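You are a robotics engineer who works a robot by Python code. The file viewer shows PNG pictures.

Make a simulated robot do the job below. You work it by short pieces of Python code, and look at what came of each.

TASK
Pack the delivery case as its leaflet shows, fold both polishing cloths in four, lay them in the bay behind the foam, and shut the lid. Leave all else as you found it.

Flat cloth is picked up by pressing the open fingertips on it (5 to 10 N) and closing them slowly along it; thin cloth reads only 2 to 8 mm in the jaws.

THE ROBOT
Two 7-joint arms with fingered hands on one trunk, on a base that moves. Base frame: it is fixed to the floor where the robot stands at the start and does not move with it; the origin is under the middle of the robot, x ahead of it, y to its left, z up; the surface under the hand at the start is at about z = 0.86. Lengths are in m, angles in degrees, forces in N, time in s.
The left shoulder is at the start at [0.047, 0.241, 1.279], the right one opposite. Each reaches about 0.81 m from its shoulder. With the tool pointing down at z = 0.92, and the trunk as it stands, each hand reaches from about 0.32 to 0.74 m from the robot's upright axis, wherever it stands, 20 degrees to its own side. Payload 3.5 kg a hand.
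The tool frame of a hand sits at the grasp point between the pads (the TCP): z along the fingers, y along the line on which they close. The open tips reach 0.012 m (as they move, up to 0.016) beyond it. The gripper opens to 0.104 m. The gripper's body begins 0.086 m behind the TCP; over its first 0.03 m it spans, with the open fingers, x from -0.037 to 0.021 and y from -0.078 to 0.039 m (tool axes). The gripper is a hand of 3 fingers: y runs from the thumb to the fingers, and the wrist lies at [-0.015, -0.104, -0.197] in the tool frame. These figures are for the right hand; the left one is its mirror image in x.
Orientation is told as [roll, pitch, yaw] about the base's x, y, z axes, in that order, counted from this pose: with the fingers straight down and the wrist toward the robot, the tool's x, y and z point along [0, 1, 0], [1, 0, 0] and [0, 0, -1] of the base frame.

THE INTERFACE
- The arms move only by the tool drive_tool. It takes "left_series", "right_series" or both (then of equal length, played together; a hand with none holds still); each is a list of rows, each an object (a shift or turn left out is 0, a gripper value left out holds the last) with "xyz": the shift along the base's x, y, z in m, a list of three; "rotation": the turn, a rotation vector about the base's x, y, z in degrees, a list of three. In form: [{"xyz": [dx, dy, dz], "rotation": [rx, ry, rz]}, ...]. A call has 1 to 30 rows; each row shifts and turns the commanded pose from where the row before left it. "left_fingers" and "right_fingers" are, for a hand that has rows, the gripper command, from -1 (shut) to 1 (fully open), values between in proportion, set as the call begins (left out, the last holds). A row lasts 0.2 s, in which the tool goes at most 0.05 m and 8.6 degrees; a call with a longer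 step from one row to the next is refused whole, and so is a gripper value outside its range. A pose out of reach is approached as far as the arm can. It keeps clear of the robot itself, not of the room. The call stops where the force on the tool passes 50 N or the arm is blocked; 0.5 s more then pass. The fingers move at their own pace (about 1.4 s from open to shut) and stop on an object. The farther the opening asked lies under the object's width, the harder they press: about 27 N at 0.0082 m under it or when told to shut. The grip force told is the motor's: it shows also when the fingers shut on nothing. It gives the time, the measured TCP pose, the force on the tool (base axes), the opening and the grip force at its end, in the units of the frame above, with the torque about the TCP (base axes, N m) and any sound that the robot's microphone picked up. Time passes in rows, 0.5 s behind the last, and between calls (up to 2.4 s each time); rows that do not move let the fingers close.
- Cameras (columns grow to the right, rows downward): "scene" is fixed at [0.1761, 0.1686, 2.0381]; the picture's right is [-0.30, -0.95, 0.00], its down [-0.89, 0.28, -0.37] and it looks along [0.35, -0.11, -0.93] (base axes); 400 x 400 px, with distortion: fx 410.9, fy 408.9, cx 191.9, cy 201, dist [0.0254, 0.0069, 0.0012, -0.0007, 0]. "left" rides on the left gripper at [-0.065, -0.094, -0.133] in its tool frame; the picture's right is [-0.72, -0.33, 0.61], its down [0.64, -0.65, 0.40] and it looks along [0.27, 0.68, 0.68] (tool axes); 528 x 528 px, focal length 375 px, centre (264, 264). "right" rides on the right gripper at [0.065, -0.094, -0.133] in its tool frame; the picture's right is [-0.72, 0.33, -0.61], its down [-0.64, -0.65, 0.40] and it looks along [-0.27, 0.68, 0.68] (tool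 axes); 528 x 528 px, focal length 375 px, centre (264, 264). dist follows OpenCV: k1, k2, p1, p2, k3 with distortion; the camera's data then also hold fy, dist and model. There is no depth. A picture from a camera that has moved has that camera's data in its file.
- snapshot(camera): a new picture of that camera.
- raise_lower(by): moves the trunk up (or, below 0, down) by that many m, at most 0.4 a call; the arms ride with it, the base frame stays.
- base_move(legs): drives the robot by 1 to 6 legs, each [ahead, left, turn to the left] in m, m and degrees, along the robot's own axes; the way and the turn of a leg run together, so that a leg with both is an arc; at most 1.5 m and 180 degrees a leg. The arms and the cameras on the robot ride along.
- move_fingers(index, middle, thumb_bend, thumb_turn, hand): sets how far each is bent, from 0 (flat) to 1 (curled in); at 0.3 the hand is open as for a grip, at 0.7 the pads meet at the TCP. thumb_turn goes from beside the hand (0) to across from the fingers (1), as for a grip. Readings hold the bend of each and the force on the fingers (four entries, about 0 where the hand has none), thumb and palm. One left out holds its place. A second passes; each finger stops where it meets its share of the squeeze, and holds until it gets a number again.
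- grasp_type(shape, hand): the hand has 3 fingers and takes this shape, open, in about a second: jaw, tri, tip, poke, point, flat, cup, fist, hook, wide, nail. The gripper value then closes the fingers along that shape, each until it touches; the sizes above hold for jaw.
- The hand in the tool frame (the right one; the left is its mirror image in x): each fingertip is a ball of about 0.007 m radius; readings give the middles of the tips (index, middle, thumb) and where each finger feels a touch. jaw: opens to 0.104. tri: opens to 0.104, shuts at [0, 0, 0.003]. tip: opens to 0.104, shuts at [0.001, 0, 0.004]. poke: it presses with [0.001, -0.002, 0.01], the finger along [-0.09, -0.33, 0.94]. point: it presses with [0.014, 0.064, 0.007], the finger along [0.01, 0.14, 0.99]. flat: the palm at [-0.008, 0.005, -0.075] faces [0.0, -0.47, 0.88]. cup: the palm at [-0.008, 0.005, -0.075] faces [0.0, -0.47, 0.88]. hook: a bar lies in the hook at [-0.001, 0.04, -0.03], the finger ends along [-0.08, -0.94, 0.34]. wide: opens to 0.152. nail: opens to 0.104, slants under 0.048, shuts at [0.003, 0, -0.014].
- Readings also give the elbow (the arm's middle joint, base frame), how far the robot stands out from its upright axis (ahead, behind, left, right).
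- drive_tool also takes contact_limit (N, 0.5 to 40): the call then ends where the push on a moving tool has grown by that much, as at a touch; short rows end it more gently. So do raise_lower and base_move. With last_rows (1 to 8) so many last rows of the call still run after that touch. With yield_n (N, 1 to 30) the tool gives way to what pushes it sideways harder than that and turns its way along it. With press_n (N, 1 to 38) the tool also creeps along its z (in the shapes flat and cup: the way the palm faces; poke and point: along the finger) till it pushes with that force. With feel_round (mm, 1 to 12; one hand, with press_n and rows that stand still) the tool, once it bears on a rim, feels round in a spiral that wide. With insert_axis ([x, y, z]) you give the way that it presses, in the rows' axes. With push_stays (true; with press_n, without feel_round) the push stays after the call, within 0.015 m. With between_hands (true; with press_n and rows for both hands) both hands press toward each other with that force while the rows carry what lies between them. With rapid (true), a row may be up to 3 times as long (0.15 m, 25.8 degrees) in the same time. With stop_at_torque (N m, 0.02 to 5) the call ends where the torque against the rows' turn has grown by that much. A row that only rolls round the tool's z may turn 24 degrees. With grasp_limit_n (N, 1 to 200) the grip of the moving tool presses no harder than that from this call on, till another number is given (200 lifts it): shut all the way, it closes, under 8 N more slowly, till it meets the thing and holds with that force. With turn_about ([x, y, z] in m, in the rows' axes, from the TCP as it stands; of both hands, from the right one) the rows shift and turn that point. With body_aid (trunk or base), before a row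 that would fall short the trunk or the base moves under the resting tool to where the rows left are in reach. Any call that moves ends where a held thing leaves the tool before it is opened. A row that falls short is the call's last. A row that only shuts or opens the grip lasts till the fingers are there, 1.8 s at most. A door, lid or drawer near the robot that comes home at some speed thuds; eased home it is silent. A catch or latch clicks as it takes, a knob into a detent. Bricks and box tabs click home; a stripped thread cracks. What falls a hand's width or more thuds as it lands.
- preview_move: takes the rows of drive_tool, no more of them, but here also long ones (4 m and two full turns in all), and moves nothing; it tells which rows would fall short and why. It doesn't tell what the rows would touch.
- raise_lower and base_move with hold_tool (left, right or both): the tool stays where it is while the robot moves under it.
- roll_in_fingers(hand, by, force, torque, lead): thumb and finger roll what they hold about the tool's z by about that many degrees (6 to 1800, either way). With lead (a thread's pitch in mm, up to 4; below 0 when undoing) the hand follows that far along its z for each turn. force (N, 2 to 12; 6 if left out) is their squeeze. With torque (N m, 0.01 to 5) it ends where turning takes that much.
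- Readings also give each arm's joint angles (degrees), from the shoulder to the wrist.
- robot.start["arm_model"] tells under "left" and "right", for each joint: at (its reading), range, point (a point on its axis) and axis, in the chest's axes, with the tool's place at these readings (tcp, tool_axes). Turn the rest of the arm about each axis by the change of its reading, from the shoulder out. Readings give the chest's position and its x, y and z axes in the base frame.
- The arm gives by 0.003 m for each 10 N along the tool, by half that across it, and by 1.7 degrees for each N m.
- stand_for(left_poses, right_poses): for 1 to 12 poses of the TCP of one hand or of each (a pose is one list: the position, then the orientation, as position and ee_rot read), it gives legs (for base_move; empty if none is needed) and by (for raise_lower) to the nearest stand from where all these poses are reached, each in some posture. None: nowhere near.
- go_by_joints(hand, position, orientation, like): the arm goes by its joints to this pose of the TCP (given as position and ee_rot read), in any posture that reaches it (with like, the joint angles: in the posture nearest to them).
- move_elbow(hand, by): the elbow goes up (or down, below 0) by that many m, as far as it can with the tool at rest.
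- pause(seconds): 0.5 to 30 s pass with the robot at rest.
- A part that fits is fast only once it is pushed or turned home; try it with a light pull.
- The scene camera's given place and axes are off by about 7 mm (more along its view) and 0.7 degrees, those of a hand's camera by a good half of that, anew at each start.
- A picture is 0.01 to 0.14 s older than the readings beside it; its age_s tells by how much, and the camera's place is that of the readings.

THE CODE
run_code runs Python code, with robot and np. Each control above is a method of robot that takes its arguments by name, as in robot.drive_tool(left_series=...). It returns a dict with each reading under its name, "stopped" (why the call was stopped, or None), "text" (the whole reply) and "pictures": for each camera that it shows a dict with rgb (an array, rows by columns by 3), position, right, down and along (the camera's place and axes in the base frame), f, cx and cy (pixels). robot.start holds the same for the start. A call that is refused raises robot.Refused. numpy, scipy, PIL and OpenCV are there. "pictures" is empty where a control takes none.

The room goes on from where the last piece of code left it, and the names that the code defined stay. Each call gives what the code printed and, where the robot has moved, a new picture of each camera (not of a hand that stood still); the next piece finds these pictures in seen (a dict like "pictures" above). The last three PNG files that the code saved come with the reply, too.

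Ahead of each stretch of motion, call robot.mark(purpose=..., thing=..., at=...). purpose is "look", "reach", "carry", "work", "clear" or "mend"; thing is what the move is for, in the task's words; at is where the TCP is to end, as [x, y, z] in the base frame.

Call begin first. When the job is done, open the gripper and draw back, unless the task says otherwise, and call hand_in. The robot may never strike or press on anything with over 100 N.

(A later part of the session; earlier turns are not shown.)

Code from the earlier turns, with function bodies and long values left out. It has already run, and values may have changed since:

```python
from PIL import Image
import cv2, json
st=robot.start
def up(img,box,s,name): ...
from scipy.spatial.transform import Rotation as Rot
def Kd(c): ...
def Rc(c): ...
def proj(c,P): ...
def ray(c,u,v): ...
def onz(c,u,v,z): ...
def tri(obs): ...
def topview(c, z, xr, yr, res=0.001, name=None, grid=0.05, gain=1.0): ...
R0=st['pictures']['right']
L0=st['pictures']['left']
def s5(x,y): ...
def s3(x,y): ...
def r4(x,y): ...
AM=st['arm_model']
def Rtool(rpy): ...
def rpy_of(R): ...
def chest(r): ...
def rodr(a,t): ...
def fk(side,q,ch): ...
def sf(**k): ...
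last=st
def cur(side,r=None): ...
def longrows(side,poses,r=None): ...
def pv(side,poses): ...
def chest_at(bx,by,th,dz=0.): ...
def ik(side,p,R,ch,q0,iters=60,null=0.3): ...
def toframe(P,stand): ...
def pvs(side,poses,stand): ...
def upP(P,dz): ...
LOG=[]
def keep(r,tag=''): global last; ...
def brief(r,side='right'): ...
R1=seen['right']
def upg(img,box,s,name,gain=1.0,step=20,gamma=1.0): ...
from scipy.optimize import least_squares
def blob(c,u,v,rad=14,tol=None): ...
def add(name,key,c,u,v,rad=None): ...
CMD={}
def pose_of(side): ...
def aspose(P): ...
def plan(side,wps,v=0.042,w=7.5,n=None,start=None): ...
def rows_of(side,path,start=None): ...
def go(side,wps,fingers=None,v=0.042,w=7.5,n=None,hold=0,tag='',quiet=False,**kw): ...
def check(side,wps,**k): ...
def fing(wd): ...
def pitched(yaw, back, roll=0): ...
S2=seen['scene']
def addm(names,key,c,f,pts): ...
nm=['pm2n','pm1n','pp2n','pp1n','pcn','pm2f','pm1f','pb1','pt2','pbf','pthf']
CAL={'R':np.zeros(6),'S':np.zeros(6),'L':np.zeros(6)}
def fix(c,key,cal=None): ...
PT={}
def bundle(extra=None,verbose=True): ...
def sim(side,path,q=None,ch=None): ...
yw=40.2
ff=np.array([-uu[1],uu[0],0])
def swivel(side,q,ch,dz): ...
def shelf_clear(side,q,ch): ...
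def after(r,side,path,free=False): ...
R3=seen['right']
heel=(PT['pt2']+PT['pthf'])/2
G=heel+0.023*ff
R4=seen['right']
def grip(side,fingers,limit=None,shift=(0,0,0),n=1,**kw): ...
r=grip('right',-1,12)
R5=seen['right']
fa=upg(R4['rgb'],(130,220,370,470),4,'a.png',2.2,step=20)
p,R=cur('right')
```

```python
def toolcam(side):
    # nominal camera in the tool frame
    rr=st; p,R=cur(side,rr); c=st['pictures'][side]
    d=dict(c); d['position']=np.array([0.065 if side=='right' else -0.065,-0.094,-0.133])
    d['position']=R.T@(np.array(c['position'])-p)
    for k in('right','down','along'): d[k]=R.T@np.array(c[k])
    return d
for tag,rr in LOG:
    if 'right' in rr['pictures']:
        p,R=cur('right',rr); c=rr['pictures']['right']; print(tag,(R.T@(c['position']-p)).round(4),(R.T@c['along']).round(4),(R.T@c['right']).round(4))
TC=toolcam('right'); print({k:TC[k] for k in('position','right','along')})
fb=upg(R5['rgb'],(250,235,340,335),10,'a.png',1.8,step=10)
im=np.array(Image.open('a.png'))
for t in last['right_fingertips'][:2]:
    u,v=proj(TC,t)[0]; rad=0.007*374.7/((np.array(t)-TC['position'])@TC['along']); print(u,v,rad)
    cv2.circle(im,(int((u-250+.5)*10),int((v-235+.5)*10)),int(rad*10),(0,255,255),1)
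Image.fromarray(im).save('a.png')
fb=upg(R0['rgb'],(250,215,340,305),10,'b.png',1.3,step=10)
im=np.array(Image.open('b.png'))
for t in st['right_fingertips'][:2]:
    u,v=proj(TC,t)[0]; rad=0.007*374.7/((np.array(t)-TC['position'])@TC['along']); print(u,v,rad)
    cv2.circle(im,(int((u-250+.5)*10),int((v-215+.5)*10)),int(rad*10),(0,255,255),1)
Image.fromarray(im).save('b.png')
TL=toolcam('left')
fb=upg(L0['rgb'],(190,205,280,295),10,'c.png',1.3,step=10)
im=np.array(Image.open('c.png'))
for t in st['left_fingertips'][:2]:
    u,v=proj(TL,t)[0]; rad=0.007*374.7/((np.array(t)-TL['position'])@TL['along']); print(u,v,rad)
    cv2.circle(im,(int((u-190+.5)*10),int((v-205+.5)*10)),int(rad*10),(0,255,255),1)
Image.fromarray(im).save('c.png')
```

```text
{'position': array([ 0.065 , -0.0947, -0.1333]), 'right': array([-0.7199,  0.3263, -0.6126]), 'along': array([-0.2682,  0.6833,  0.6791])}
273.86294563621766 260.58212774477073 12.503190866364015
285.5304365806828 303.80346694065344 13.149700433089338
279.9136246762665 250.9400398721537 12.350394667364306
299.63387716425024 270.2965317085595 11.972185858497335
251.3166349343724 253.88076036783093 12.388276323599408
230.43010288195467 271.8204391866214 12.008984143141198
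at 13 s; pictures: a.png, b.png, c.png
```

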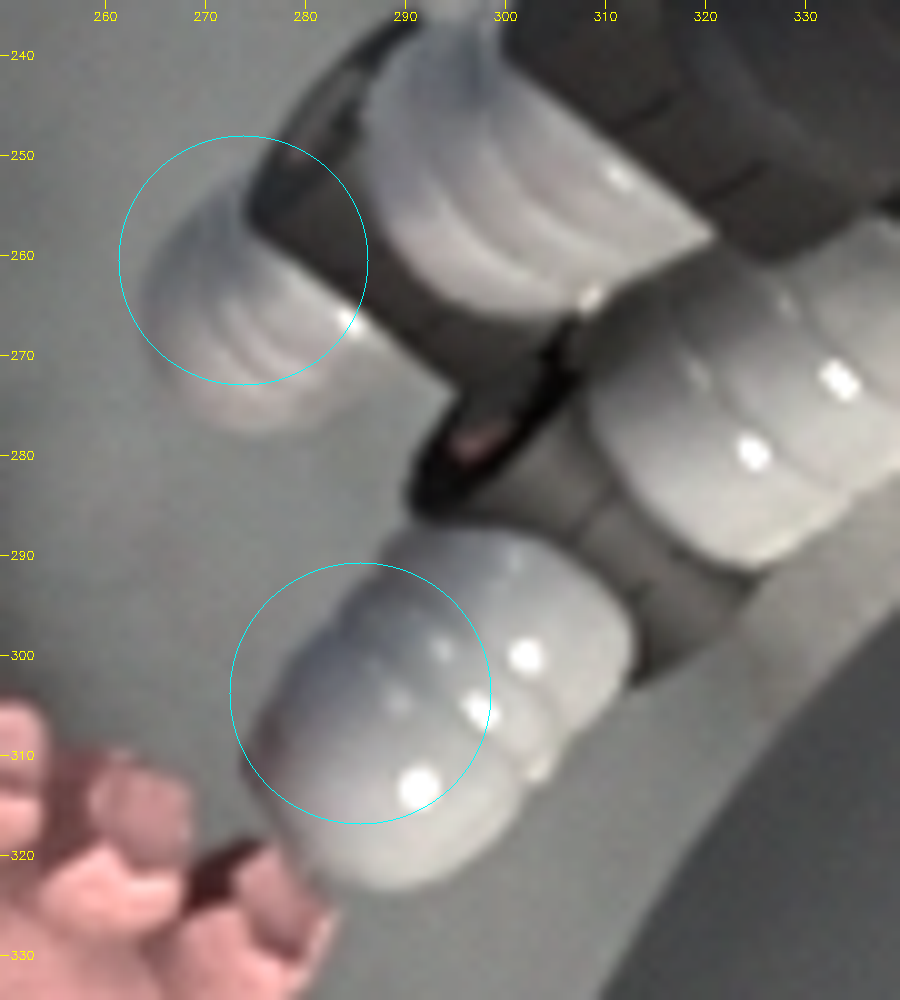

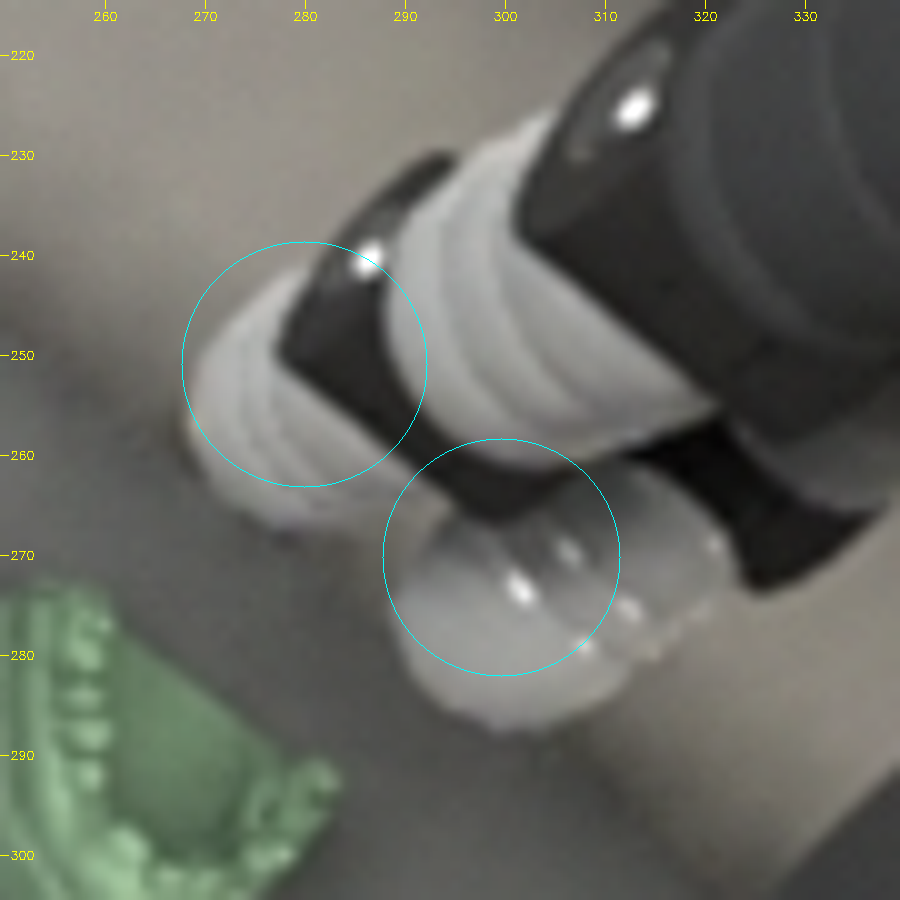

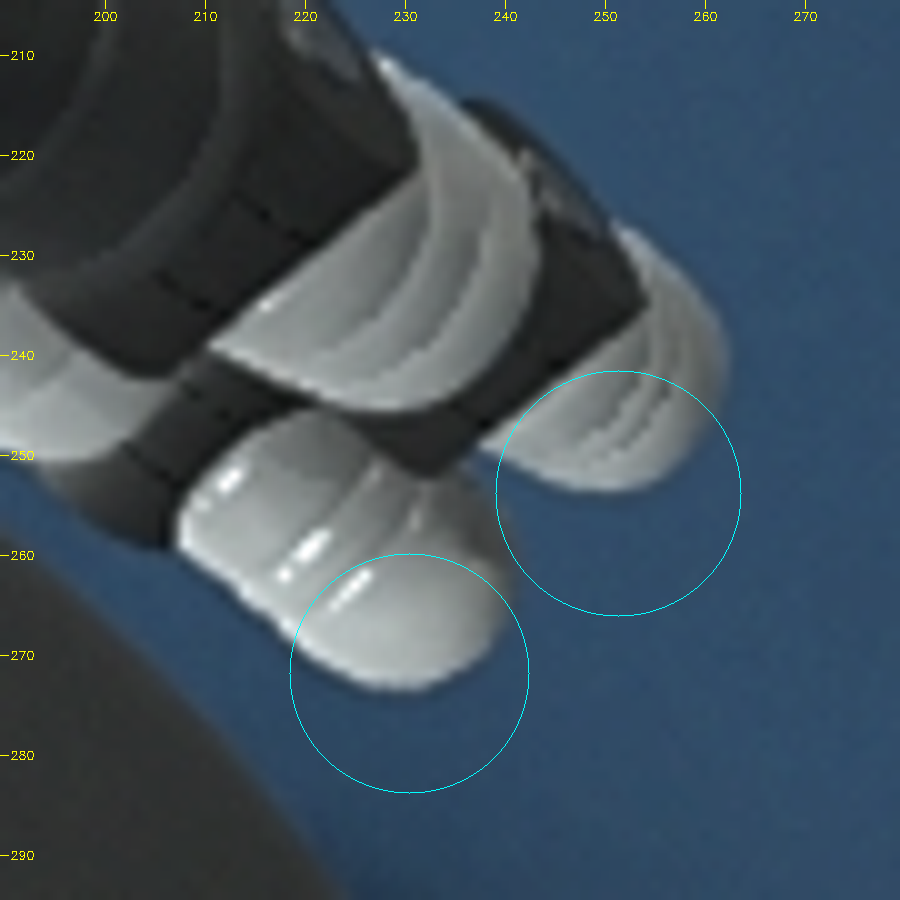

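```python
TC['position']=np.array([0.065,-0.094,-0.133]); TL['position']=np.array([-0.065,-0.094,-0.133])
TIPS={'R':[([0.006,0.0517,0.005],275.5,265.5),([-0.0103,0.0315,0.0037],287.0,310.0),([0.0063,0.0582,0.0024],280.5,255.0),([-0.0111,0.0594,0.0042],301.0,275.5)],
      'L':[([-0.006,0.0569,0.0029],249.5,241.3),([0.0113,0.0588,0.004],229.0,261.5)]}
def tipres(cal,pt):
    out=[]
    for k,T in(('R',TC),('L',TL)):
        cc=fix(T,k,cal)
        for t,u,v in TIPS[k]: out+=list((proj(cc,t)[0]-[u,v])/1.2)
    return np.array(out)
fa=upg(R4['rgb'],(130,220,370,470),4,'a.png',2.2,step=20)
addm(['pm1n','pp2n','pp1n','pcn','pm2f','pm1f','pbf','pthf'],'R',R4,fa,[(385,690),(347,628),(315,575),(283,520),(592,393),(535,365),(90,578),(597,480)])
bundle(tipres); print(tipres(CAL,PT).round(1))
for n in nm+['cpur','lblu','cjar']: print(n,PT[n].round(4))
```

```text
R [-1.7 -0.1  4.5] [-0.64 -0.37 -0.19]
S [ 1.6 -0.  -0.6] [ 0.05 -0.11  0.52]
L [-0.3  5.6  0.4] [ 0.2   0.02 -0.02]
big [('pthf', 'R', 5, array([0.1, 1.3]))]
[-0.6 -0.1  0.1 -0.1  0.3  0.4  0.1 -0.2  0.2  1.  -0.2 -0.6]
pm2n [0.6035 0.1387 0.8911]
pm1n [0.5993 0.1468 0.8903]
pp2n [0.5954 0.1544 0.8926]
pp1n [0.5938 0.1605 0.8924]
pcn [0.5913 0.1668 0.8936]
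pm2f [0.6432 0.1717 0.8912]
pm1f [0.634  0.1766 0.8927]
pb1 [0.5978 0.1307 0.8653]
pt2 [0.6109 0.1277 0.8775]
pbf [0.582  0.1695 0.8673]
pthf [0.6502 0.1621 0.8797]
cpur [0.505  0.1058 0.9006]
lblu [0.2175 0.2627 0.8856]
cjar [0.4971 0.0093 0.9032]
at 13 s; pictures: a.png
```

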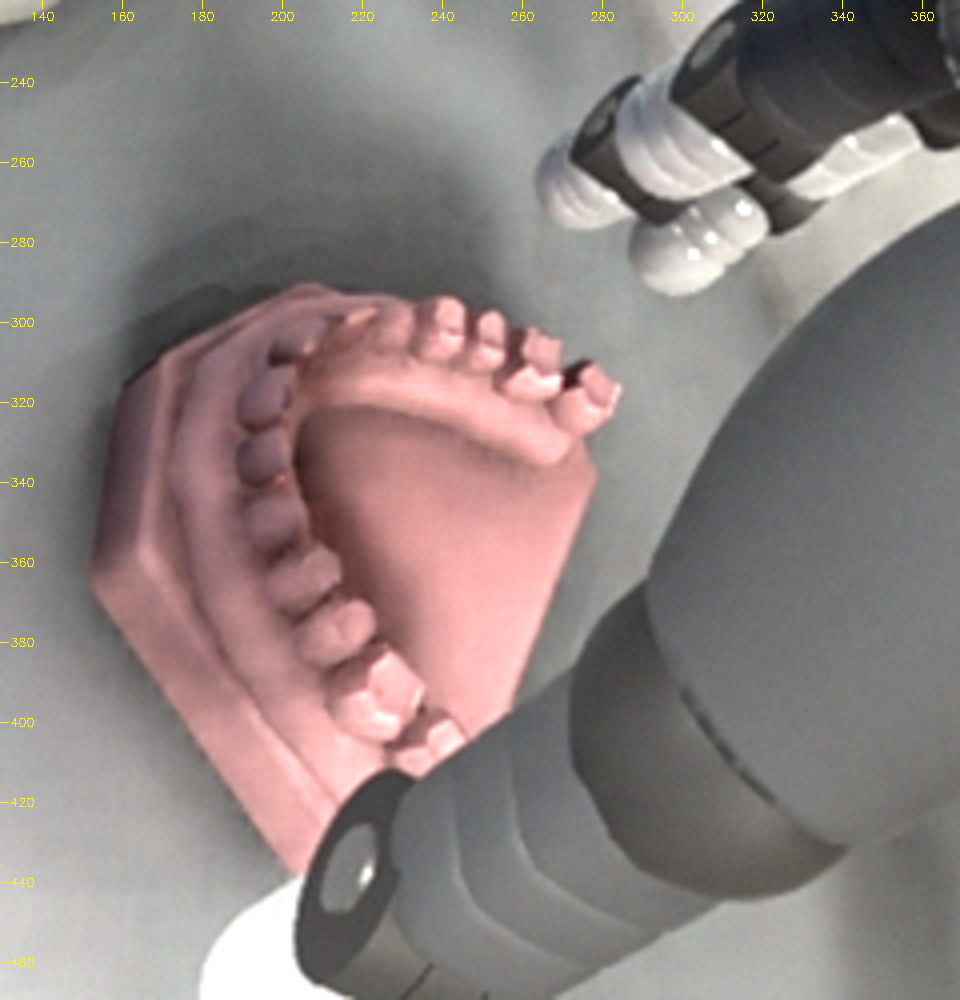

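```python
robot.mark(purpose='mend',thing='pink model',at=[0.615,0.1625,0.888])
r=grip('right',fing(0.088))
r=go('right',[(np.array([0.6148,0.1625,0.888]),pitched(yw,0))],v=0.012,tag='at pink2',contact_limit=6)
r=grip('right',-1,14)
print(r['right_bend'])
```

```text
t 14.2 stop None pos [0.6153, 0.1623, 0.8992] rot [0.2, 0.0, 40.5] F [0.9, 0.0, 0.2] T [0.01, -0.04, 0.0] w 0.0921 gf 0.0 q [72.0, 39.3, -86.5, 61.9, -114.5, 37.2, -157.3] elb [0.372, -0.1172, 1.1846]
  tips [[0.0057, 0.0562, 0.0041], [-0.0107, 0.0505, 0.0041], [-0.0005, -0.0519, 0.0034]] ff [0.1, 0.0, 0.0, 0.0, 0.1, 0.1] ["right joints allow a turn about the tool's z of: [80.0, 0.0]"] {}
t 15.1 stop None pos [0.6172, 0.163, 0.8878] rot [0.2, 0.0, 39.9] F [-0.4, -0.1, 0.1] T [0.01, -0.03, 0.04] w 0.0925 gf 0.1 q [70.9, 38.3, -86.7, 60.2, -115.1, 35.8, -156.8] elb [0.3685, -0.113, 1.1773]
["right joints allow a turn about the tool's z of: [80.0, 0.0]"]
t 17.2 stop None pos [0.617, 0.1632, 0.8879] rot [0.2, -0.1, 39.9] F [0.4, 0.1, -0.4] T [0.07, -0.02, -0.01] w 0.0642 gf 13.5 q [70.9, 38.3, -86.7, 60.3, -115.2, 35.8, -156.7] elb [0.3678, -0.1132, 1.1807]
  tips [[0.0049, 0.0412, 0.0082], [-0.0119, 0.0371, 0.0037], [0.0021, -0.0313, 0.0035]] ff [0.1, 8.1, 0.0, 0.0, 8.8, 0.0] ["right joints allow a turn about the tool's z of: [80.0, 0.0]"] {'right_touch': [None, [-0.014, 0.0349, 0.0089], [-0.0001, -0.0269, 0.0034]]}
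[0.42, 0.47, 0.51, 0.99]
at 17 s; pictures: scene, right
```

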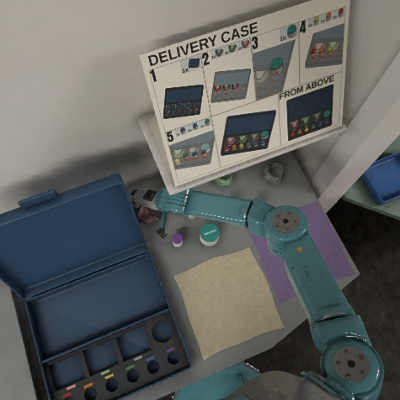

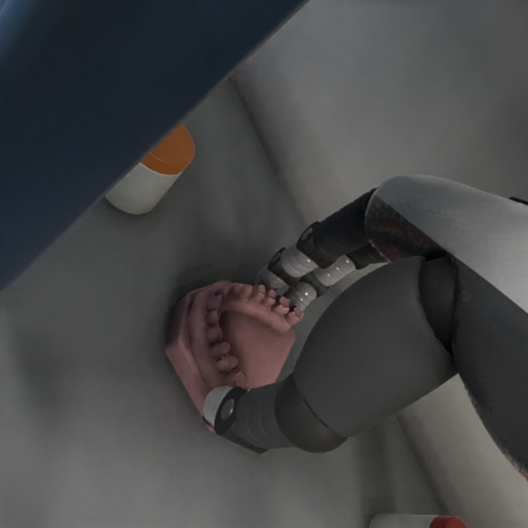

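```python
r=keep(robot.move_fingers(index=0.65,hand='right'),'index'); brief(r)
print(r['right_bend'],r['right_fingertips'],r['right_finger forces'],r.get('right_touch'))
print([l for l in r['text'].split('\n') if not l.startswith(('left','right_'))])
c=robot.snapshot(camera='right'); print(c.keys()); R6=c['pictures']['right']
fa=upg(R6['rgb'],(140,220,380,470),4,'a.png',2.2,step=20)
```

```text
t 18.1 stop None pos [0.6172, 0.1632, 0.8881] rot [0.1, -0.2, 40.0] F [-0.3, 0.3, 0.8] T [0.03, -0.06, 0.0] w 0.0511 gf 10.6 q [70.9, 38.3, -86.7, 60.3, -115.3, 35.8, -156.6] elb [0.3678, -0.1132, 1.1807]
[0.49, 0.48, 0.5, 1.0] [[0.0071, 0.032, 0.0054], [-0.0116, 0.0353, 0.0044], [0.0012, -0.0346, 0.0031]] [5.4, 6.2, 0.0, 0.0, 10.9, 0.1] [[0.006, 0.0269, 0.0067], [-0.0134, 0.033, 0.0083], [-0.0014, -0.0292, 0.0029]]
['t: 18.1', 'trunk travel left (down, up): [-0.375, 0.379]', 'robot x, y, heading: [-0.0803, 0.0884, 30.8]', 'stands out: [0.704, 0.24, 0.607, 0.467]', 'chest position: [-0.0563, 0.1021, 1.2812]', 'chest axes: [[0.8547, 0.5135, -0.0754], [-0.515, 0.8572, 0.0], [0.0646, 0.0389, 0.9972]]']
dict_keys(['stopped', 'text', 'taken', 'pictures'])
at 18 s; pictures: scene, right, a.png
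```

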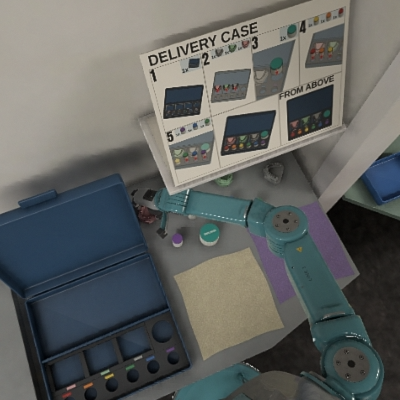

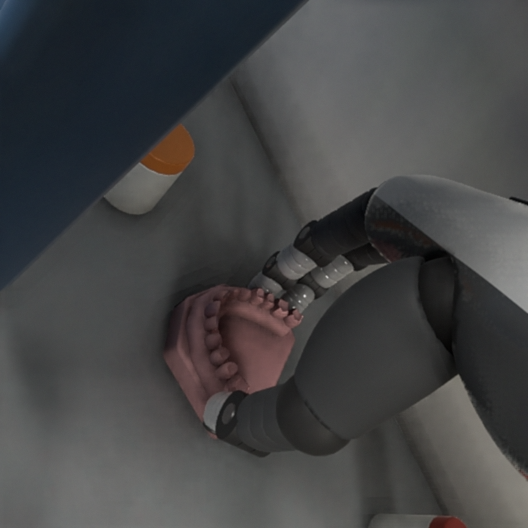

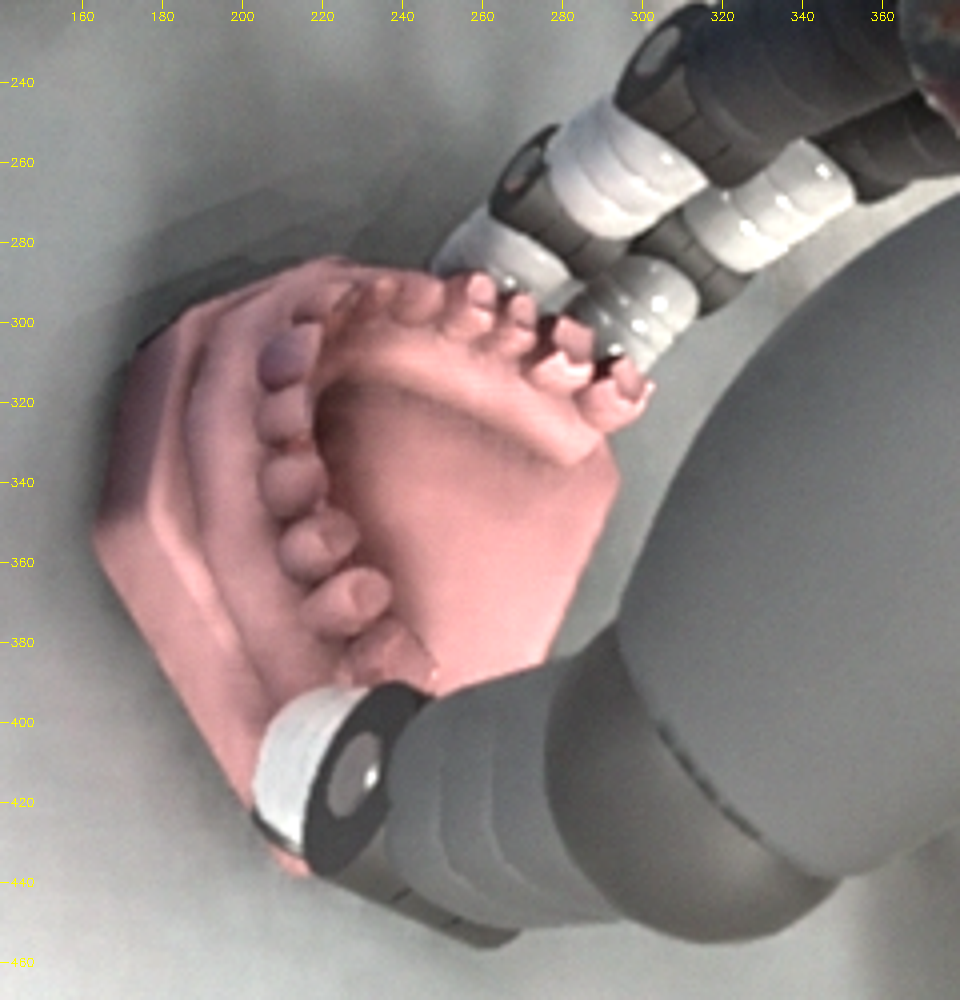

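```python
for n in sorted(PT):
    if n[0]=='l': print(n,PT[n].round(4))
d=PT['lpur']-PT['lred']; CY=np.degrees(np.arctan2(d[0],-d[1])); print(CY)
ZF=0.8855
def caseview(c,z,name,res=0.00035,xr=(-0.06,0.13),yr=(-0.19,0.19),gain=1.8,grid=0.02,org=None,yaw=None,marks=()):
    org=CO if org is None else org; yaw=CY if yaw is None else yaw
    Z=rodr([0,0,1],np.radians(-yaw)); d=dict(c); d['position']=Z@(np.array(c['position'])-np.array([org[0],org[1],0]))
    for k in('right','down','along'): d[k]=Z@np.array(c[k])
    im=topview(d,z,xr,yr,res,None,grid,gain)
    for m in marks:
        X,Y=(yr[1]-m[1])/res,(xr[1]-m[0])/res
        cv2.circle(im,(int(X*16),int(Y*16)),int((m[2] if len(m)>2 else 0.0007)/res*16),(255,0,0),1,cv2.LINE_AA,4)
    Image.fromarray(im).save(name); return im
CO=(PT['lred']+PT['lpur'])/2; print(CO)
def c2w(x,y,z=0.): return np.array([CO[0],CO[1],0])+rodr([0,0,1],np.radians(CY))@np.array([x,y,z])
def w2c(P): return rodr([0,0,1],np.radians(-CY))@(np.array(P)-np.array([CO[0],CO[1],0]))
caseview(fix(R1,'R'),ZF,'a.png'); caseview(fix(S2,'S'),ZF,'b.png')
```

```text
lblu [0.2175 0.2627 0.8856]
lgre [0.2195 0.382  0.8856]
lgrn [0.2123 0.3181 0.8856]
lgry [0.2277 0.2928 0.8856]
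lorg [0.2022 0.4293 0.8856]
lpur [0.2226 0.2071 0.8856]
lred [0.197  0.4847 0.8856]
lyel [0.2073 0.3739 0.8856]
5.261656922128695
[0.20982739 0.34590756 0.88556578]
at 18 s; pictures: a.png, b.png
```

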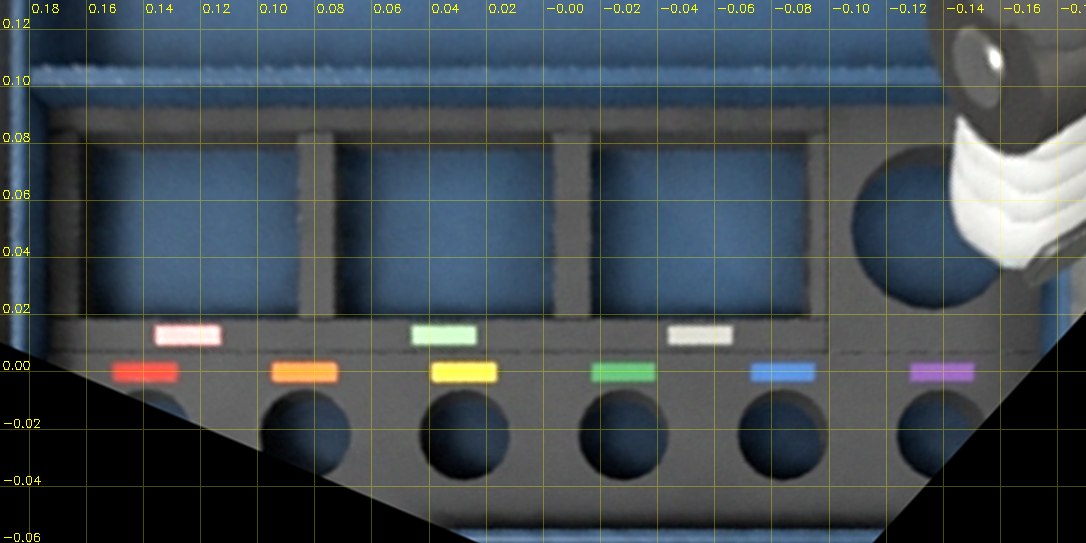

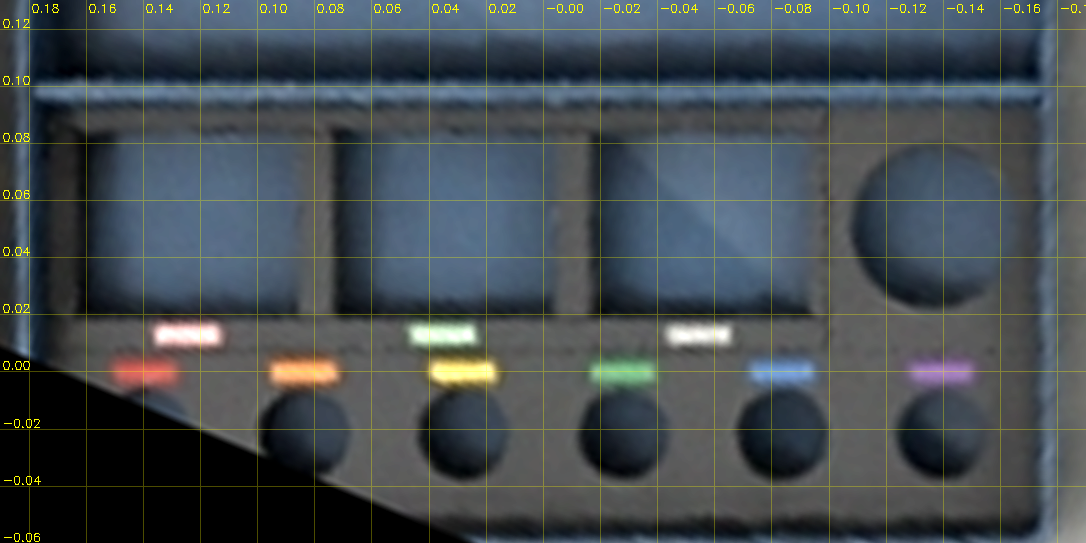

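```python
ZT=0.8645
heel=(PT['pt2']+PT['pthf'])/2
dd=(PT['pm2f']-PT['pm2n'])+(PT['pm1f']-PT['pm1n'])+(PT['pthf']-PT['pt2']); ya=np.arctan2(dd[1],dd[0])
ctr=((PT['pm2f']+PT['pm2n'])+(PT['pm1f']+PT['pm1n'])+2*heel)/6
# model frame: x toward the heel, y to the left, origin under the middle of its outline
Zm=rodr([0,0,1],ya-np.pi/2); hl=Zm.T@heel; cl=Zm.T@ctr
MP={n:Zm.T@PT[n]-np.array([hl[0]-0.0293,cl[1],ZT]) for n in nm}
for n in nm: print(n,MP[n].round(4))
def fitmodel(c,obs,x0,z=ZT,pts=None):
    pts=pts or MP
    def f(x):
        Z=rodr([0,0,1],np.radians(x[2])); P=np.array([Z@pts[n]+np.array([x[0],x[1],z]) for n,_ in obs])
        return (proj(c,P)-np.array([o for _,o in obs])).ravel()
    s=least_squares(f,x0,loss='soft_l1',x_scale=[.001,.001,1]); return s.x,s.fun.round(1)
obs=[(n,fa(*P)) for n,P in zip(['pcn','pp1n','pp2n','pm2f','pm1f','pbf','pthf'],[(297,483),(330,540),(362,597),(622,392),(565,355),(92,537),(620,480)])]
x,res=fitmodel(fix(R6,'R'),obs,[0.615,0.165,-50]); print(x,res)
p,R=cur('right')
held=(R.T@(np.array([x[0],x[1],ZT])-p),R.T@rodr([0,0,1],np.radians(x[2])))
print(held[0].round(4),held[1].round(3))
def tcp_for(P,yaw,held):
    Rm=rodr([0,0,1],np.radians(yaw)); R=Rm@held[1].T; return (np.array(P)-R@held[0],R)
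ZFL=0.871
POCK={'pink':c2w(0.051,0.1243,ZFL),'green':c2w(0.051,0.0348,ZFL),'grey':c2w(0.051,-0.0548,ZFL)}
Q=tcp_for(POCK['pink'],CY,held); print(Q[0].round(4),rpy_of(Q[1]).round(1))
W=[(p+np.array([-0.002,-0.002,0.02]),pitched(yw,3)),(np.array([0.575,0.128,0.95]),pitched(yw+1,16)),(np.array([0.49,0.09,0.975]),pitched(48,12)),(np.array([0.37,0.20,0.98]),pitched(68,5)),(np.array([0.275,0.39,0.955]),pitched(88,0)),(Q[0]+np.array([0,0,0.032]),Q[1])]
print(check('right',W),sim('right',plan('right',W)))
```

```text
pm2n [ 0.0164 -0.0251  0.0266]
pm1n [ 0.0075 -0.023   0.0258]
pp2n [-0.0008 -0.0211  0.0281]
pp1n [-0.0064 -0.0183  0.0279]
pcn [-0.0128 -0.0161  0.0291]
pm2f [0.0171 0.0265 0.0267]
pm1f [0.0075 0.0227 0.0282]
pb1 [ 0.0188 -0.0346  0.0008]
pt2 [ 0.0296 -0.0266  0.013 ]
pbf [-0.0209 -0.0214  0.0028]
pthf [0.029  0.0256 0.0152]
[  0.61058697   0.16679945 -54.41253535] [ 0.5 -0.8 -0.3  0.5 -0.9  0.7  0.4 -1.   0.6 -0.5 -0.4  0.1  0.8  0.3]
[ 0.007  -0.0028  0.0236] [[-0.997 -0.077  0.002]
 [-0.077  0.997  0.003]
 [-0.002  0.003 -1.   ]]
[0.2557 0.4783 0.8946] [ 0.1 -0.2 99.7]
(18, 'right hand would fall short: row 18 (row 18: joint 7 at its end (1 is at the shoulder); short by 0.013 m and 2.0 degrees; another posture of the arm reaches the last pose; with body_aid the robot looks for a place from which the rows are in reach)') ({'wrist': 0.033, 'fore': 0.034, 'elbow': 0.092, 'hand': 0.043}, np.float64(0.0592), array([  80.,   -7., -101.,   57.,  -95.,   37., -172.]))
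at 18 s; pictures: scene
```

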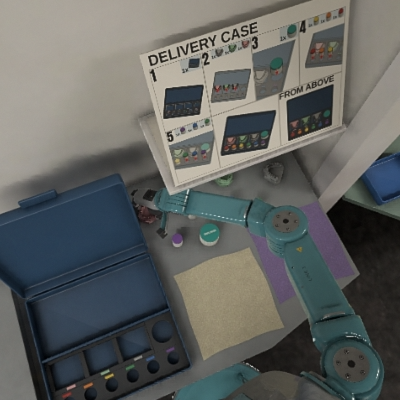

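```python
def selfmotion(side,p,R,ch,q0,steps=60,d=0.08):
    q,err,mg,pts=ik_free(side,p,R,ch,q0); out=[]
    if err>0.002: return []
    for sg in(1,-1):
        qq=q.copy(); prev=None
        for i in range(steps):
            t,Rt,pts,ax=fk(side,qq,ch); J=np.vstack([np.cross(ax,t-pts).T,0.3*ax.T]); nv=np.linalg.svd(J)[2][-1]
            nv=nv*(sg if prev is None else np.sign(nv@prev)); prev=nv
            qq=ik_free(side,p,R,ch,qq+np.degrees(nv*d),3)[0]; out.append((sg*(i+1),qq.copy(),fk(side,qq,ch)[2][3]))
    return sorted(out,key=lambda a:a[0])
def ik_free(side,p,R,ch,q0,iters=40):
    q=np.array(q0,float); rg=np.array(AM[side]['range'])
    for it in range(iters):
        t,Rt,pts,ax=fk(side,q,ch)
        e=np.r_[p-t,0.3*Rot.from_matrix(R@Rt.T).as_rotvec()]
        J=np.vstack([np.cross(ax,t-pts).T,0.3*ax.T]); dq=J.T@np.linalg.solve(J@J.T+1e-5*np.eye(6),e)
        n=np.abs(dq).max(); q=q+np.degrees(dq*min(1,0.3/max(n,1e-9)))
        if n<1e-4: break
    t,Rt,pts,ax=fk(side,q,ch)
    return q,np.linalg.norm(np.r_[p-t,0.3*Rot.from_matrix(R@Rt.T).as_rotvec()]),np.min(np.minimum(q-rg[:,0],rg[:,1]-q)),pts
for i,q,e in selfmotion('right',Q[0],Q[1],chest(last),[80,-7,-101,57,-95,37,-172],24)[::4]: print(i,q.round(0),e.round(3))
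```

```text
-24 [  44.  -23.  -30.   52. -156.   65. -214.] [0.184 0.117 1.087]
-20 [  48.  -18.  -42.   52. -146.   62. -208.] [0.208 0.109 1.092]
-16 [  53.  -14.  -54.   52. -136.   58. -202.] [0.231 0.104 1.102]
-12 [  58.  -11.  -66.   52. -126.   53. -197.] [0.251 0.101 1.118]
-8 [  64.   -9.  -78.   52. -116.   47. -193.] [0.267 0.102 1.137]
-4 [  70.   -8.  -90.   52. -105.   41. -189.] [0.278 0.106 1.159]
1 [  78.   -9. -105.   52.  -91.   33. -187.] [0.285 0.114 1.188]
5 [  83.  -11. -116.   52.  -79.   28. -188.] [0.284 0.123 1.209]
9 [  87.  -14. -125.   52.  -65.   23. -192.] [0.279 0.132 1.226]
13 [  90.  -16. -133.   52.  -51.   19. -199.] [0.273 0.14  1.239]
17 [  92.  -18. -139.   52.  -36.   17. -207.] [0.266 0.147 1.249]
21 [  94.  -20. -144.   52.  -22.   15. -216.] [0.26  0.152 1.256]
at 18 s; pictures: none, as the robot has not moved
```

```python
ch=chest(last)
W1=[(p+np.array([-0.002,-0.002,0.02]),pitched(yw,3)),(np.array([0.575,0.128,0.95]),pitched(yw+1,16)),(np.array([0.49,0.09,0.975]),pitched(48,14)),(np.array([0.40,0.14,1.0]),pitched(62,14))]
print(check('right',W1)); s_=sim('right',plan('right',W1)); print(s_); qa=s_[2]
E=(Q[0]+np.array([0.0,-0.03,0.085]),rodr([0,0,1],np.radians(-3))@Q[1])
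qb,err,mg,_=ik_free('right',E[0],E[1],ch,[78,-5,-105,60,75,-35,10]); print(qb.round(0),err,mg)
for t in np.linspace(0,1,11):
    pp,RR,pts,ax=fk('right',qa+(qb-qa)*t,ch); print(round(t,1),pp.round(3),rpy_of(RR).round(0),pts[5].round(3))
```

```text
(9, 'every row is in reach')
({'wrist': 0.034, 'fore': 0.034, 'elbow': 0.098, 'hand': 0.042}, np.float64(0.0), array([  66.,   71.,  -83.,  130., -147.,   39., -131.]))
[  88.    2. -101.   76.   78.  -41.   14.] 1.1275315624926425e-09 24.62830006661218
0.0 [0.402 0.142 1.005] [ -0. -15.  62.] [3.450e-01 1.000e-03 1.169e+00]
0.1 [0.34  0.2   1.013] [34. -4. 48.] [0.355 0.033 1.161]
0.2 [0.301 0.256 1.053] [63. 16. 42.] [0.362 0.066 1.155]
0.3 [0.294 0.308 1.102] [92. 39. 45.] [0.366 0.102 1.151]
0.4 [0.316 0.356 1.138] [137.  59.  69.] [0.365 0.138 1.15 ]
0.5 [0.351 0.399 1.147] [-153.   59.  120.] [0.361 0.175 1.15 ]
0.6 [0.382 0.432 1.127] [-110.   39.  141.] [0.353 0.212 1.152]
0.7 [0.392 0.454 1.085] [-83.  18. 142.] [0.341 0.248 1.156]
0.8 [0.373 0.462 1.037] [-56.   1. 132.] [0.325 0.282 1.161]
0.9 [0.325 0.459 0.998] [-27.  -6. 115.] [0.306 0.315 1.168]
1.0 [0.256 0.448 0.98 ] [ 0. -0. 97.] [0.283 0.346 1.176]
at 18 s; pictures: scene
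```

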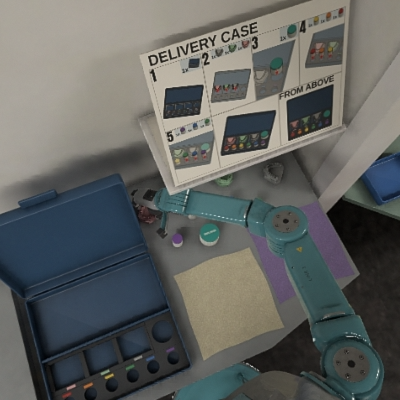

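```python
for stand in [(-0.08,0.088,38,0),(-0.08,0.088,43,0),(-0.06,0.088,40,0),(-0.08,0.088,31,-0.08),(-0.08,0.088,38,-0.05),(-0.08,0.088,48,0)]:
    c_=chest_at(*stand)
    for dz in(0,0.05):
        o=selfmotion('right',Q[0]+np.array([0,0,dz]),Q[1],c_,[80,-7,-101,57,-95,37,-172],10)[::5]
        print(stand,dz,[(int(q[6]),int(q[1]),round(e[2],2)) for i,q,e in o])
```

```text
(-0.08, 0.088, 38, 0) 0 [(-183, 2, np.float64(1.12)), (-176, 3, np.float64(1.16)), (-171, 1, np.float64(1.2)), (-170, -2, np.float64(1.23))]
(-0.08, 0.088, 38, 0) 0.05 [(-178, 4, np.float64(1.15)), (-172, 5, np.float64(1.18)), (-167, 3, np.float64(1.23)), (-167, 0, np.float64(1.27))]
(-0.08, 0.088, 43, 0) 0 [(-175, 10, np.float64(1.13)), (-168, 11, np.float64(1.16)), (-160, 8, np.float64(1.21)), (-154, 3, np.float64(1.25))]
(-0.08, 0.088, 43, 0) 0.05 [(-172, 12, np.float64(1.15)), (-165, 13, np.float64(1.19)), (-158, 10, np.float64(1.24)), (-154, 6, np.float64(1.28))]
(-0.06, 0.088, 40, 0) 0 [(-174, 5, np.float64(1.12)), (-167, 5, np.float64(1.16)), (-159, 3, np.float64(1.21)), (-153, -1, np.float64(1.25))]
(-0.06, 0.088, 40, 0) 0.05 [(-171, 6, np.float64(1.15)), (-164, 7, np.float64(1.19)), (-157, 5, np.float64(1.24)), (-153, 0, np.float64(1.28))]
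(-0.08, 0.088, 31, -0.08) 0 [(-186, -6, np.float64(1.08)), (-181, -4, np.float64(1.11)), (-179, -5, np.float64(1.16)), (-180, -8, np.float64(1.19))]
(-0.08, 0.088, 31, -0.08) 0.05 [(-184, -9, np.float64(1.24)), (-178, -5, np.float64(1.22)), (-177, -3, np.float64(1.17)), (-179, -4, np.float64(1.13))]
(-0.08, 0.088, 38, -0.05) 0 [(-178, 4, np.float64(1.1)), (-172, 5, np.float64(1.13)), (-167, 3, np.float64(1.18)), (-167, 0, np.float64(1.22))]
(-0.08, 0.088, 38, -0.05) 0.05 [(-175, 5, np.float64(1.12)), (-170, 6, np.float64(1.16)), (-166, 5, np.float64(1.21)), (-166, 2, np.float64(1.25))]
(-0.08, 0.088, 48, 0) 0 [(-168, 18, np.float64(1.13)), (-160, 18, np.float64(1.17)), (-149, 15, np.float64(1.22)), (-139, 10, np.float64(1.26))]
(-0.08, 0.088, 48, 0) 0.05 [(-165, 19, np.float64(1.15)), (-158, 20, np.float64(1.2)), (-149, 17, np.float64(1.25)), (-142, 12, np.float64(1.29))]
at 18 s; pictures: none, as the robot has not moved
```

```python
robot.mark(purpose='carry',thing='pink model',at=Q[0].tolist())
CMD.pop('right',None)
W1=[(p+np.array([-0.002,-0.002,0.02]),pitched(yw,3)),(np.array([0.575,0.128,0.95]),pitched(yw+1,15)),(np.array([0.49,0.095,0.975]),pitched(48,12)),(np.array([0.40,0.17,0.975]),pitched(66,4))]
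r=go('right',W1,v=0.036,tag='lift pink')
print(r['right_finger forces'],r['right_fingertips'])
```

```text
t 20.6 stop None pos [0.3984, 0.1681, 0.9745] rot [-0.1, -3.8, 65.9] F [-1.1, -0.3, -1.3] T [0.03, -0.01, 0.0] w 0.0504 gf 11.1 q [70.7, 60.0, -85.6, 121.0, -132.4, 47.4, -142.3] elb [0.3489, -0.2222, 1.2119]
["right joints allow a turn about the tool's z of: [340.0, -10.0]"]
[4.9, 5.9, 0.0, 0.1, 10.7, 0.0] [[0.0084, 0.0309, 0.006], [-0.0112, 0.0356, 0.0056], [0.0012, -0.0346, 0.0031]]
at 21 s; pictures: scene, right
```

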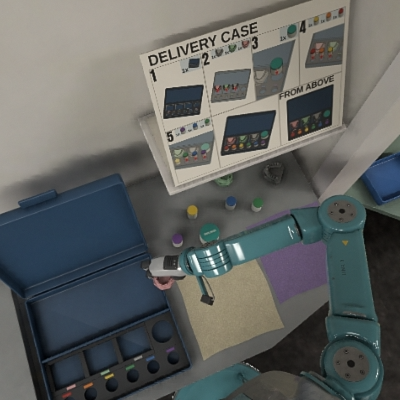

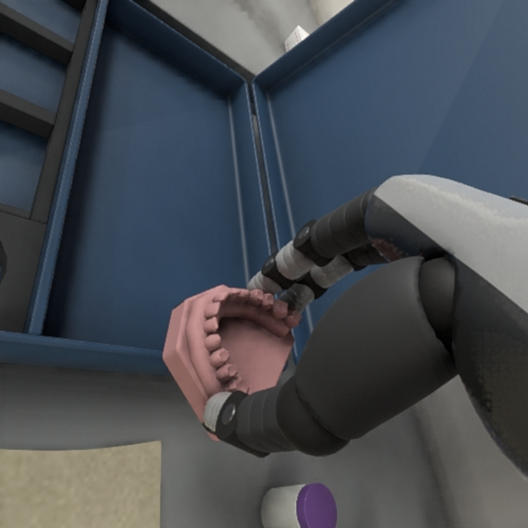

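```python
R7=seen['right']; S3=seen['scene']
r=keep(robot.base_move(legs=[[0,0,14]]),'base2'); brief(r); print(r['robot x, y, heading']); CMD.pop('right',None)
W=[(Q[0]+np.array([0.02,-0.05,0.055]),rodr([0,0,1],np.radians(-5))@Q[1]),(Q[0]+np.array([0,0,0.034]),Q[1])]
c_=check('right',W); print(c_)
if 'every' in c_[1] and not r['stopped']:
    r=go('right',W,v=0.04,tag='hover pink pocket')
```

```text
t 21.9 stop None pos [0.3661, 0.2809, 0.9735] rot [-0.1, -3.9, 79.5] F [-0.1, 0.3, -1.2] T [0.01, -0.01, -0.01] w 0.0504 gf 10.9 q [70.6, 60.0, -85.5, 121.0, -132.4, 47.3, -142.3] elb [0.4127, -0.1117, 1.2099]
[-0.0772, 0.0923, 44.9]
(7, 'every row is in reach')
t 23.7 stop None pos [0.2555, 0.4786, 0.929] rot [0.3, 0.2, 99.7] F [-0.2, 0.4, -1.1] T [-0.03, -0.03, 0.03] w 0.0504 gf 10.0 q [74.0, 15.6, -89.5, 80.0, -117.2, 45.8, -165.3] elb [0.3607, 0.1127, 1.1752]
["right joints allow a turn about the tool's z of: [120.0, 0.0]"]
at 24 s; pictures: scene, right, left
```

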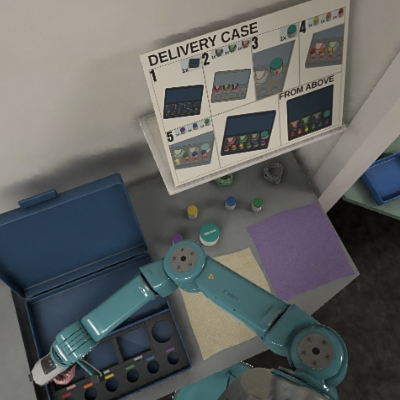

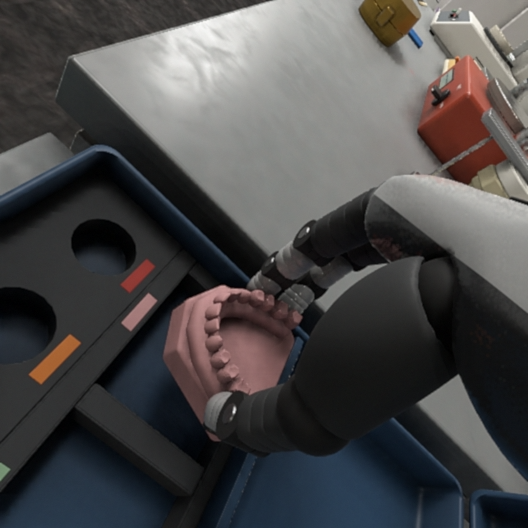

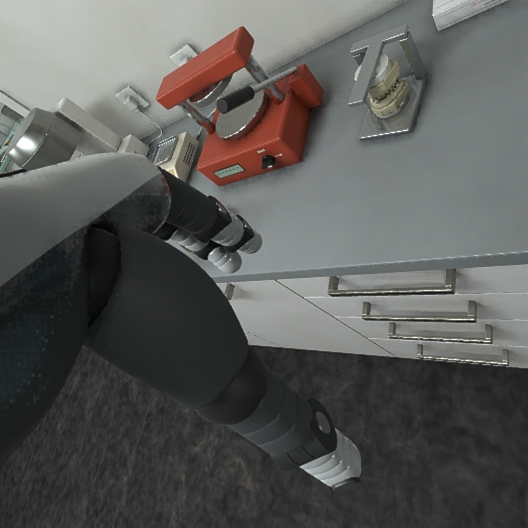

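```python
R8=seen['right']
for n in('lred','lorg'): print(n,proj(fix(R8,'R'),PT[n]).round(1),add(n,'R',R8,*proj(fix(R8,'R'),PT[n])[0],40))
bundle(tipres)
def updcase():
    global CY,CO,ZF
    L=['lred','lorg','lyel','lgrn','lblu','lpur']; P=np.array([PT[n] for n in L]); CO=P.mean(0); ZF=CO[2]
    d=np.polyfit(np.arange(6),P,1)[0]; CY=np.degrees(np.arctan2(d[0],-d[1])); print('case',CO.round(4),round(CY,2),'pitch',np.linalg.norm(d).round(5))
updcase()
def drawpoly(im,c,P,f,col,closed=True):
    uv=proj(c,P); pts=np.array([f(u,v) for u,v in uv])
    cv2.polylines(im,[(pts*16).astype(np.int32)],closed,col,1,cv2.LINE_AA,4)
def crop(c,box,s,gain=1.6,gamma=0.85):
    upg(c['rgb'],box,s,'t.png',gain,20,gamma); im=np.array(Image.open('t.png')); import os; os.remove('t.png')
    return im,(lambda u,v:((u-box[0]+.5)*s-.5,(v-box[1]+.5)*s-.5))
def pocket(yc,z): return [c2w(x,yc+y,z) for x,y in((0.0183,-0.0385),(0.0183,0.0385),(0.0838,0.0385),(0.0838,-0.0385))]
def circ(P,r,n=40): return [np.array(P)+r*np.array([np.cos(a),np.sin(a),0]) for a in np.linspace(0,2*np.pi,n)]
OUT=np.array([[0.0293,-0.027],[0.0185,-0.035],[-0.021,-0.0215],[-0.0293,0],[-0.021,0.0215],[0.0185,0.035],[0.0293,0.027]])
def showmodel(c,rr,held,yc,box=(0,180,340,528),s=3):
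    cc=fix(c,'R'); im,f=crop(c,box,s); p,R=cur('right',rr)
    for y in(0.1243,0.0348,-0.0548): drawpoly(im,cc,pocket(y,ZF),f,(0,255,0))
    for i in range(6): drawpoly(im,cc,circ(c2w(-0.0222,0.1393-0.0557*i,ZF),0.0159),f,(0,255,0))
    Rm=R@held[1]; Pm=p+R@held[0]
    for h in(0.0,0.0135): drawpoly(im,cc,[Pm+Rm@np.array([x,y,h]) for x,y in OUT],f,(255,255,0))
    for n in MP:
        X,Y=f(*proj(cc,Pm+Rm@MP[n])[0]); cv2.circle(im,(int(X),int(Y)),2,(0,255,255),-1)
    Image.fromarray(im).save('a.png')
    print('model in case',(w2c(Pm)-[0.051,yc,0]).round(4),Rot.from_matrix(Rm).as_euler('xyz',degrees=True).round(1),CY)
showmodel(R8,last,held,0.1243)
```

```text
lred [[136.9 277.8]] (np.float64(137.3), np.float64(275.6))
lorg [[ 53.1 362. ]] (np.float64(54.4), np.float64(358.9))
R [-1.9 -0.3  3.6] [-0.6  -0.38 -0.2 ]
S [ 1.5  0.1 -1.9] [ 0.06 -0.13  0.51]
L [-0.3  5.6  0.4] [ 0.2   0.02 -0.02]
big [('pthf', 'R', 5, array([0.1, 1.3]))]
case [0.2089 0.3461 0.8865] 5.24 pitch 0.05576
model in case [ 6.000e-04 -1.000e-04  9.054e-01] [-0.4  0.2  5.3] 5.240860040839391
at 24 s; pictures: a.png
```

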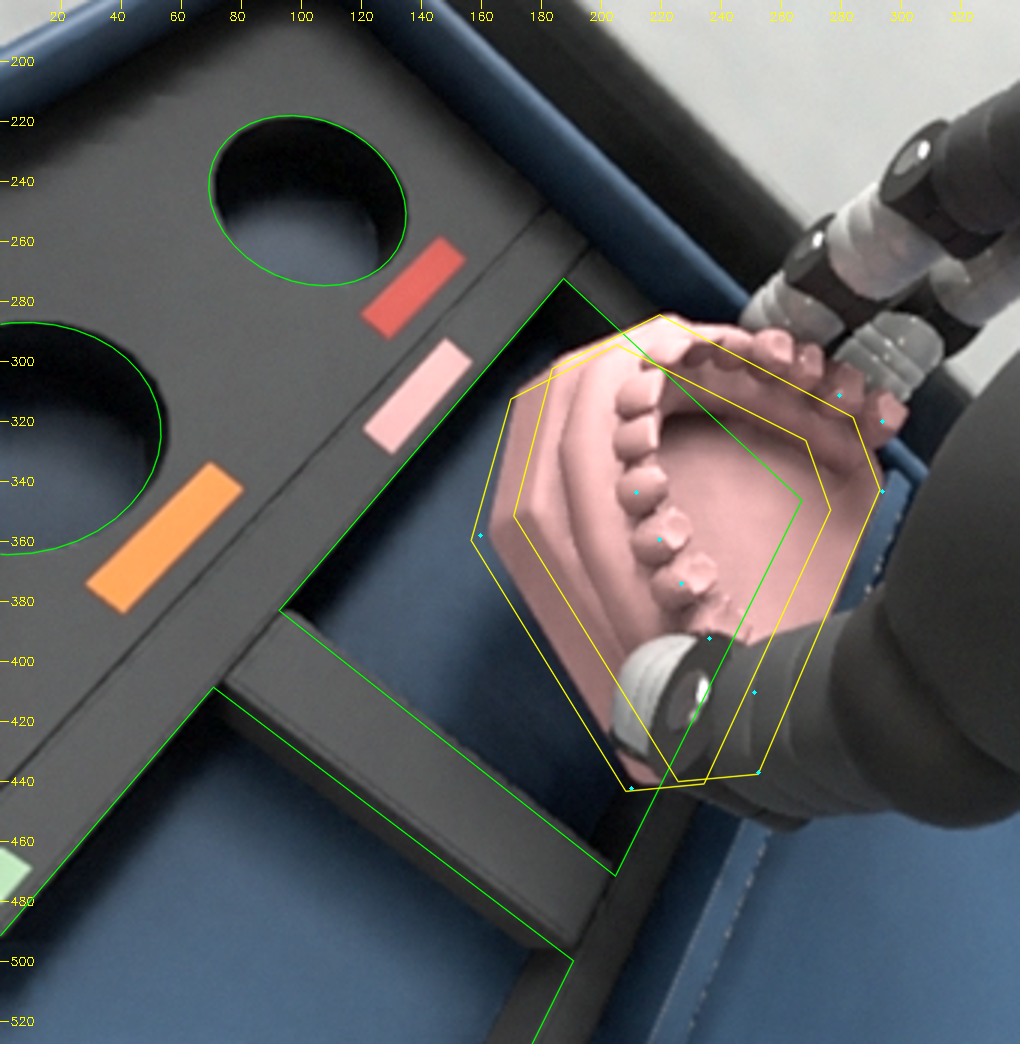

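```python
Q=tcp_for(c2w(0.0505,0.1248,0.870),CY,held)
r=go('right',[Q],v=0.012,tag='place pink',contact_limit=4)
print(r['right_finger forces'],r['right_fingertips'],r.get('right_touch'))
c=robot.snapshot(camera='right')['pictures']['right']; showmodel(c,last,held,0.1243)
```

```text
t 25.7 stop stopped in row 4 (right hand): the force on the tool changed by as much as was asked; the commanded pose now lies on the row's line, as far along as the tool got pos [0.2551, 0.4777, 0.8991] rot [-0.1, -0.5, 99.7] F [0.1, -1.8, -0.2] T [0.06, -0.03, -0.03] w 0.0503 gf 11.7 q [71.1, 14.9, -90.7, 77.4, -119.8, 42.2, -165.5] elb [0.3523, 0.109, 1.1587]
["right joints allow a turn about the tool's z of: [110.0, 0.0]", "stopped in row 4 (right hand): the force on the tool changed by as much as was asked; the commanded pose now lies on the row's line, as far along as the tool got"]
[5.0, 8.2, 0.0, 0.1, 10.2, 0.0] [[0.0084, 0.0309, 0.006], [-0.0104, 0.0353, 0.0042], [0.0004, -0.0346, 0.0032]] [[0.0065, 0.0268, 0.0061], [-0.0126, 0.0352, 0.0045], [-0.002, -0.0293, 0.0033]]
model in case [ 3.000e-04 -6.000e-04  8.755e-01] [ 0.3 -0.2  5.3] 5.240860040839391
at 26 s; pictures: scene, right, a.png
```

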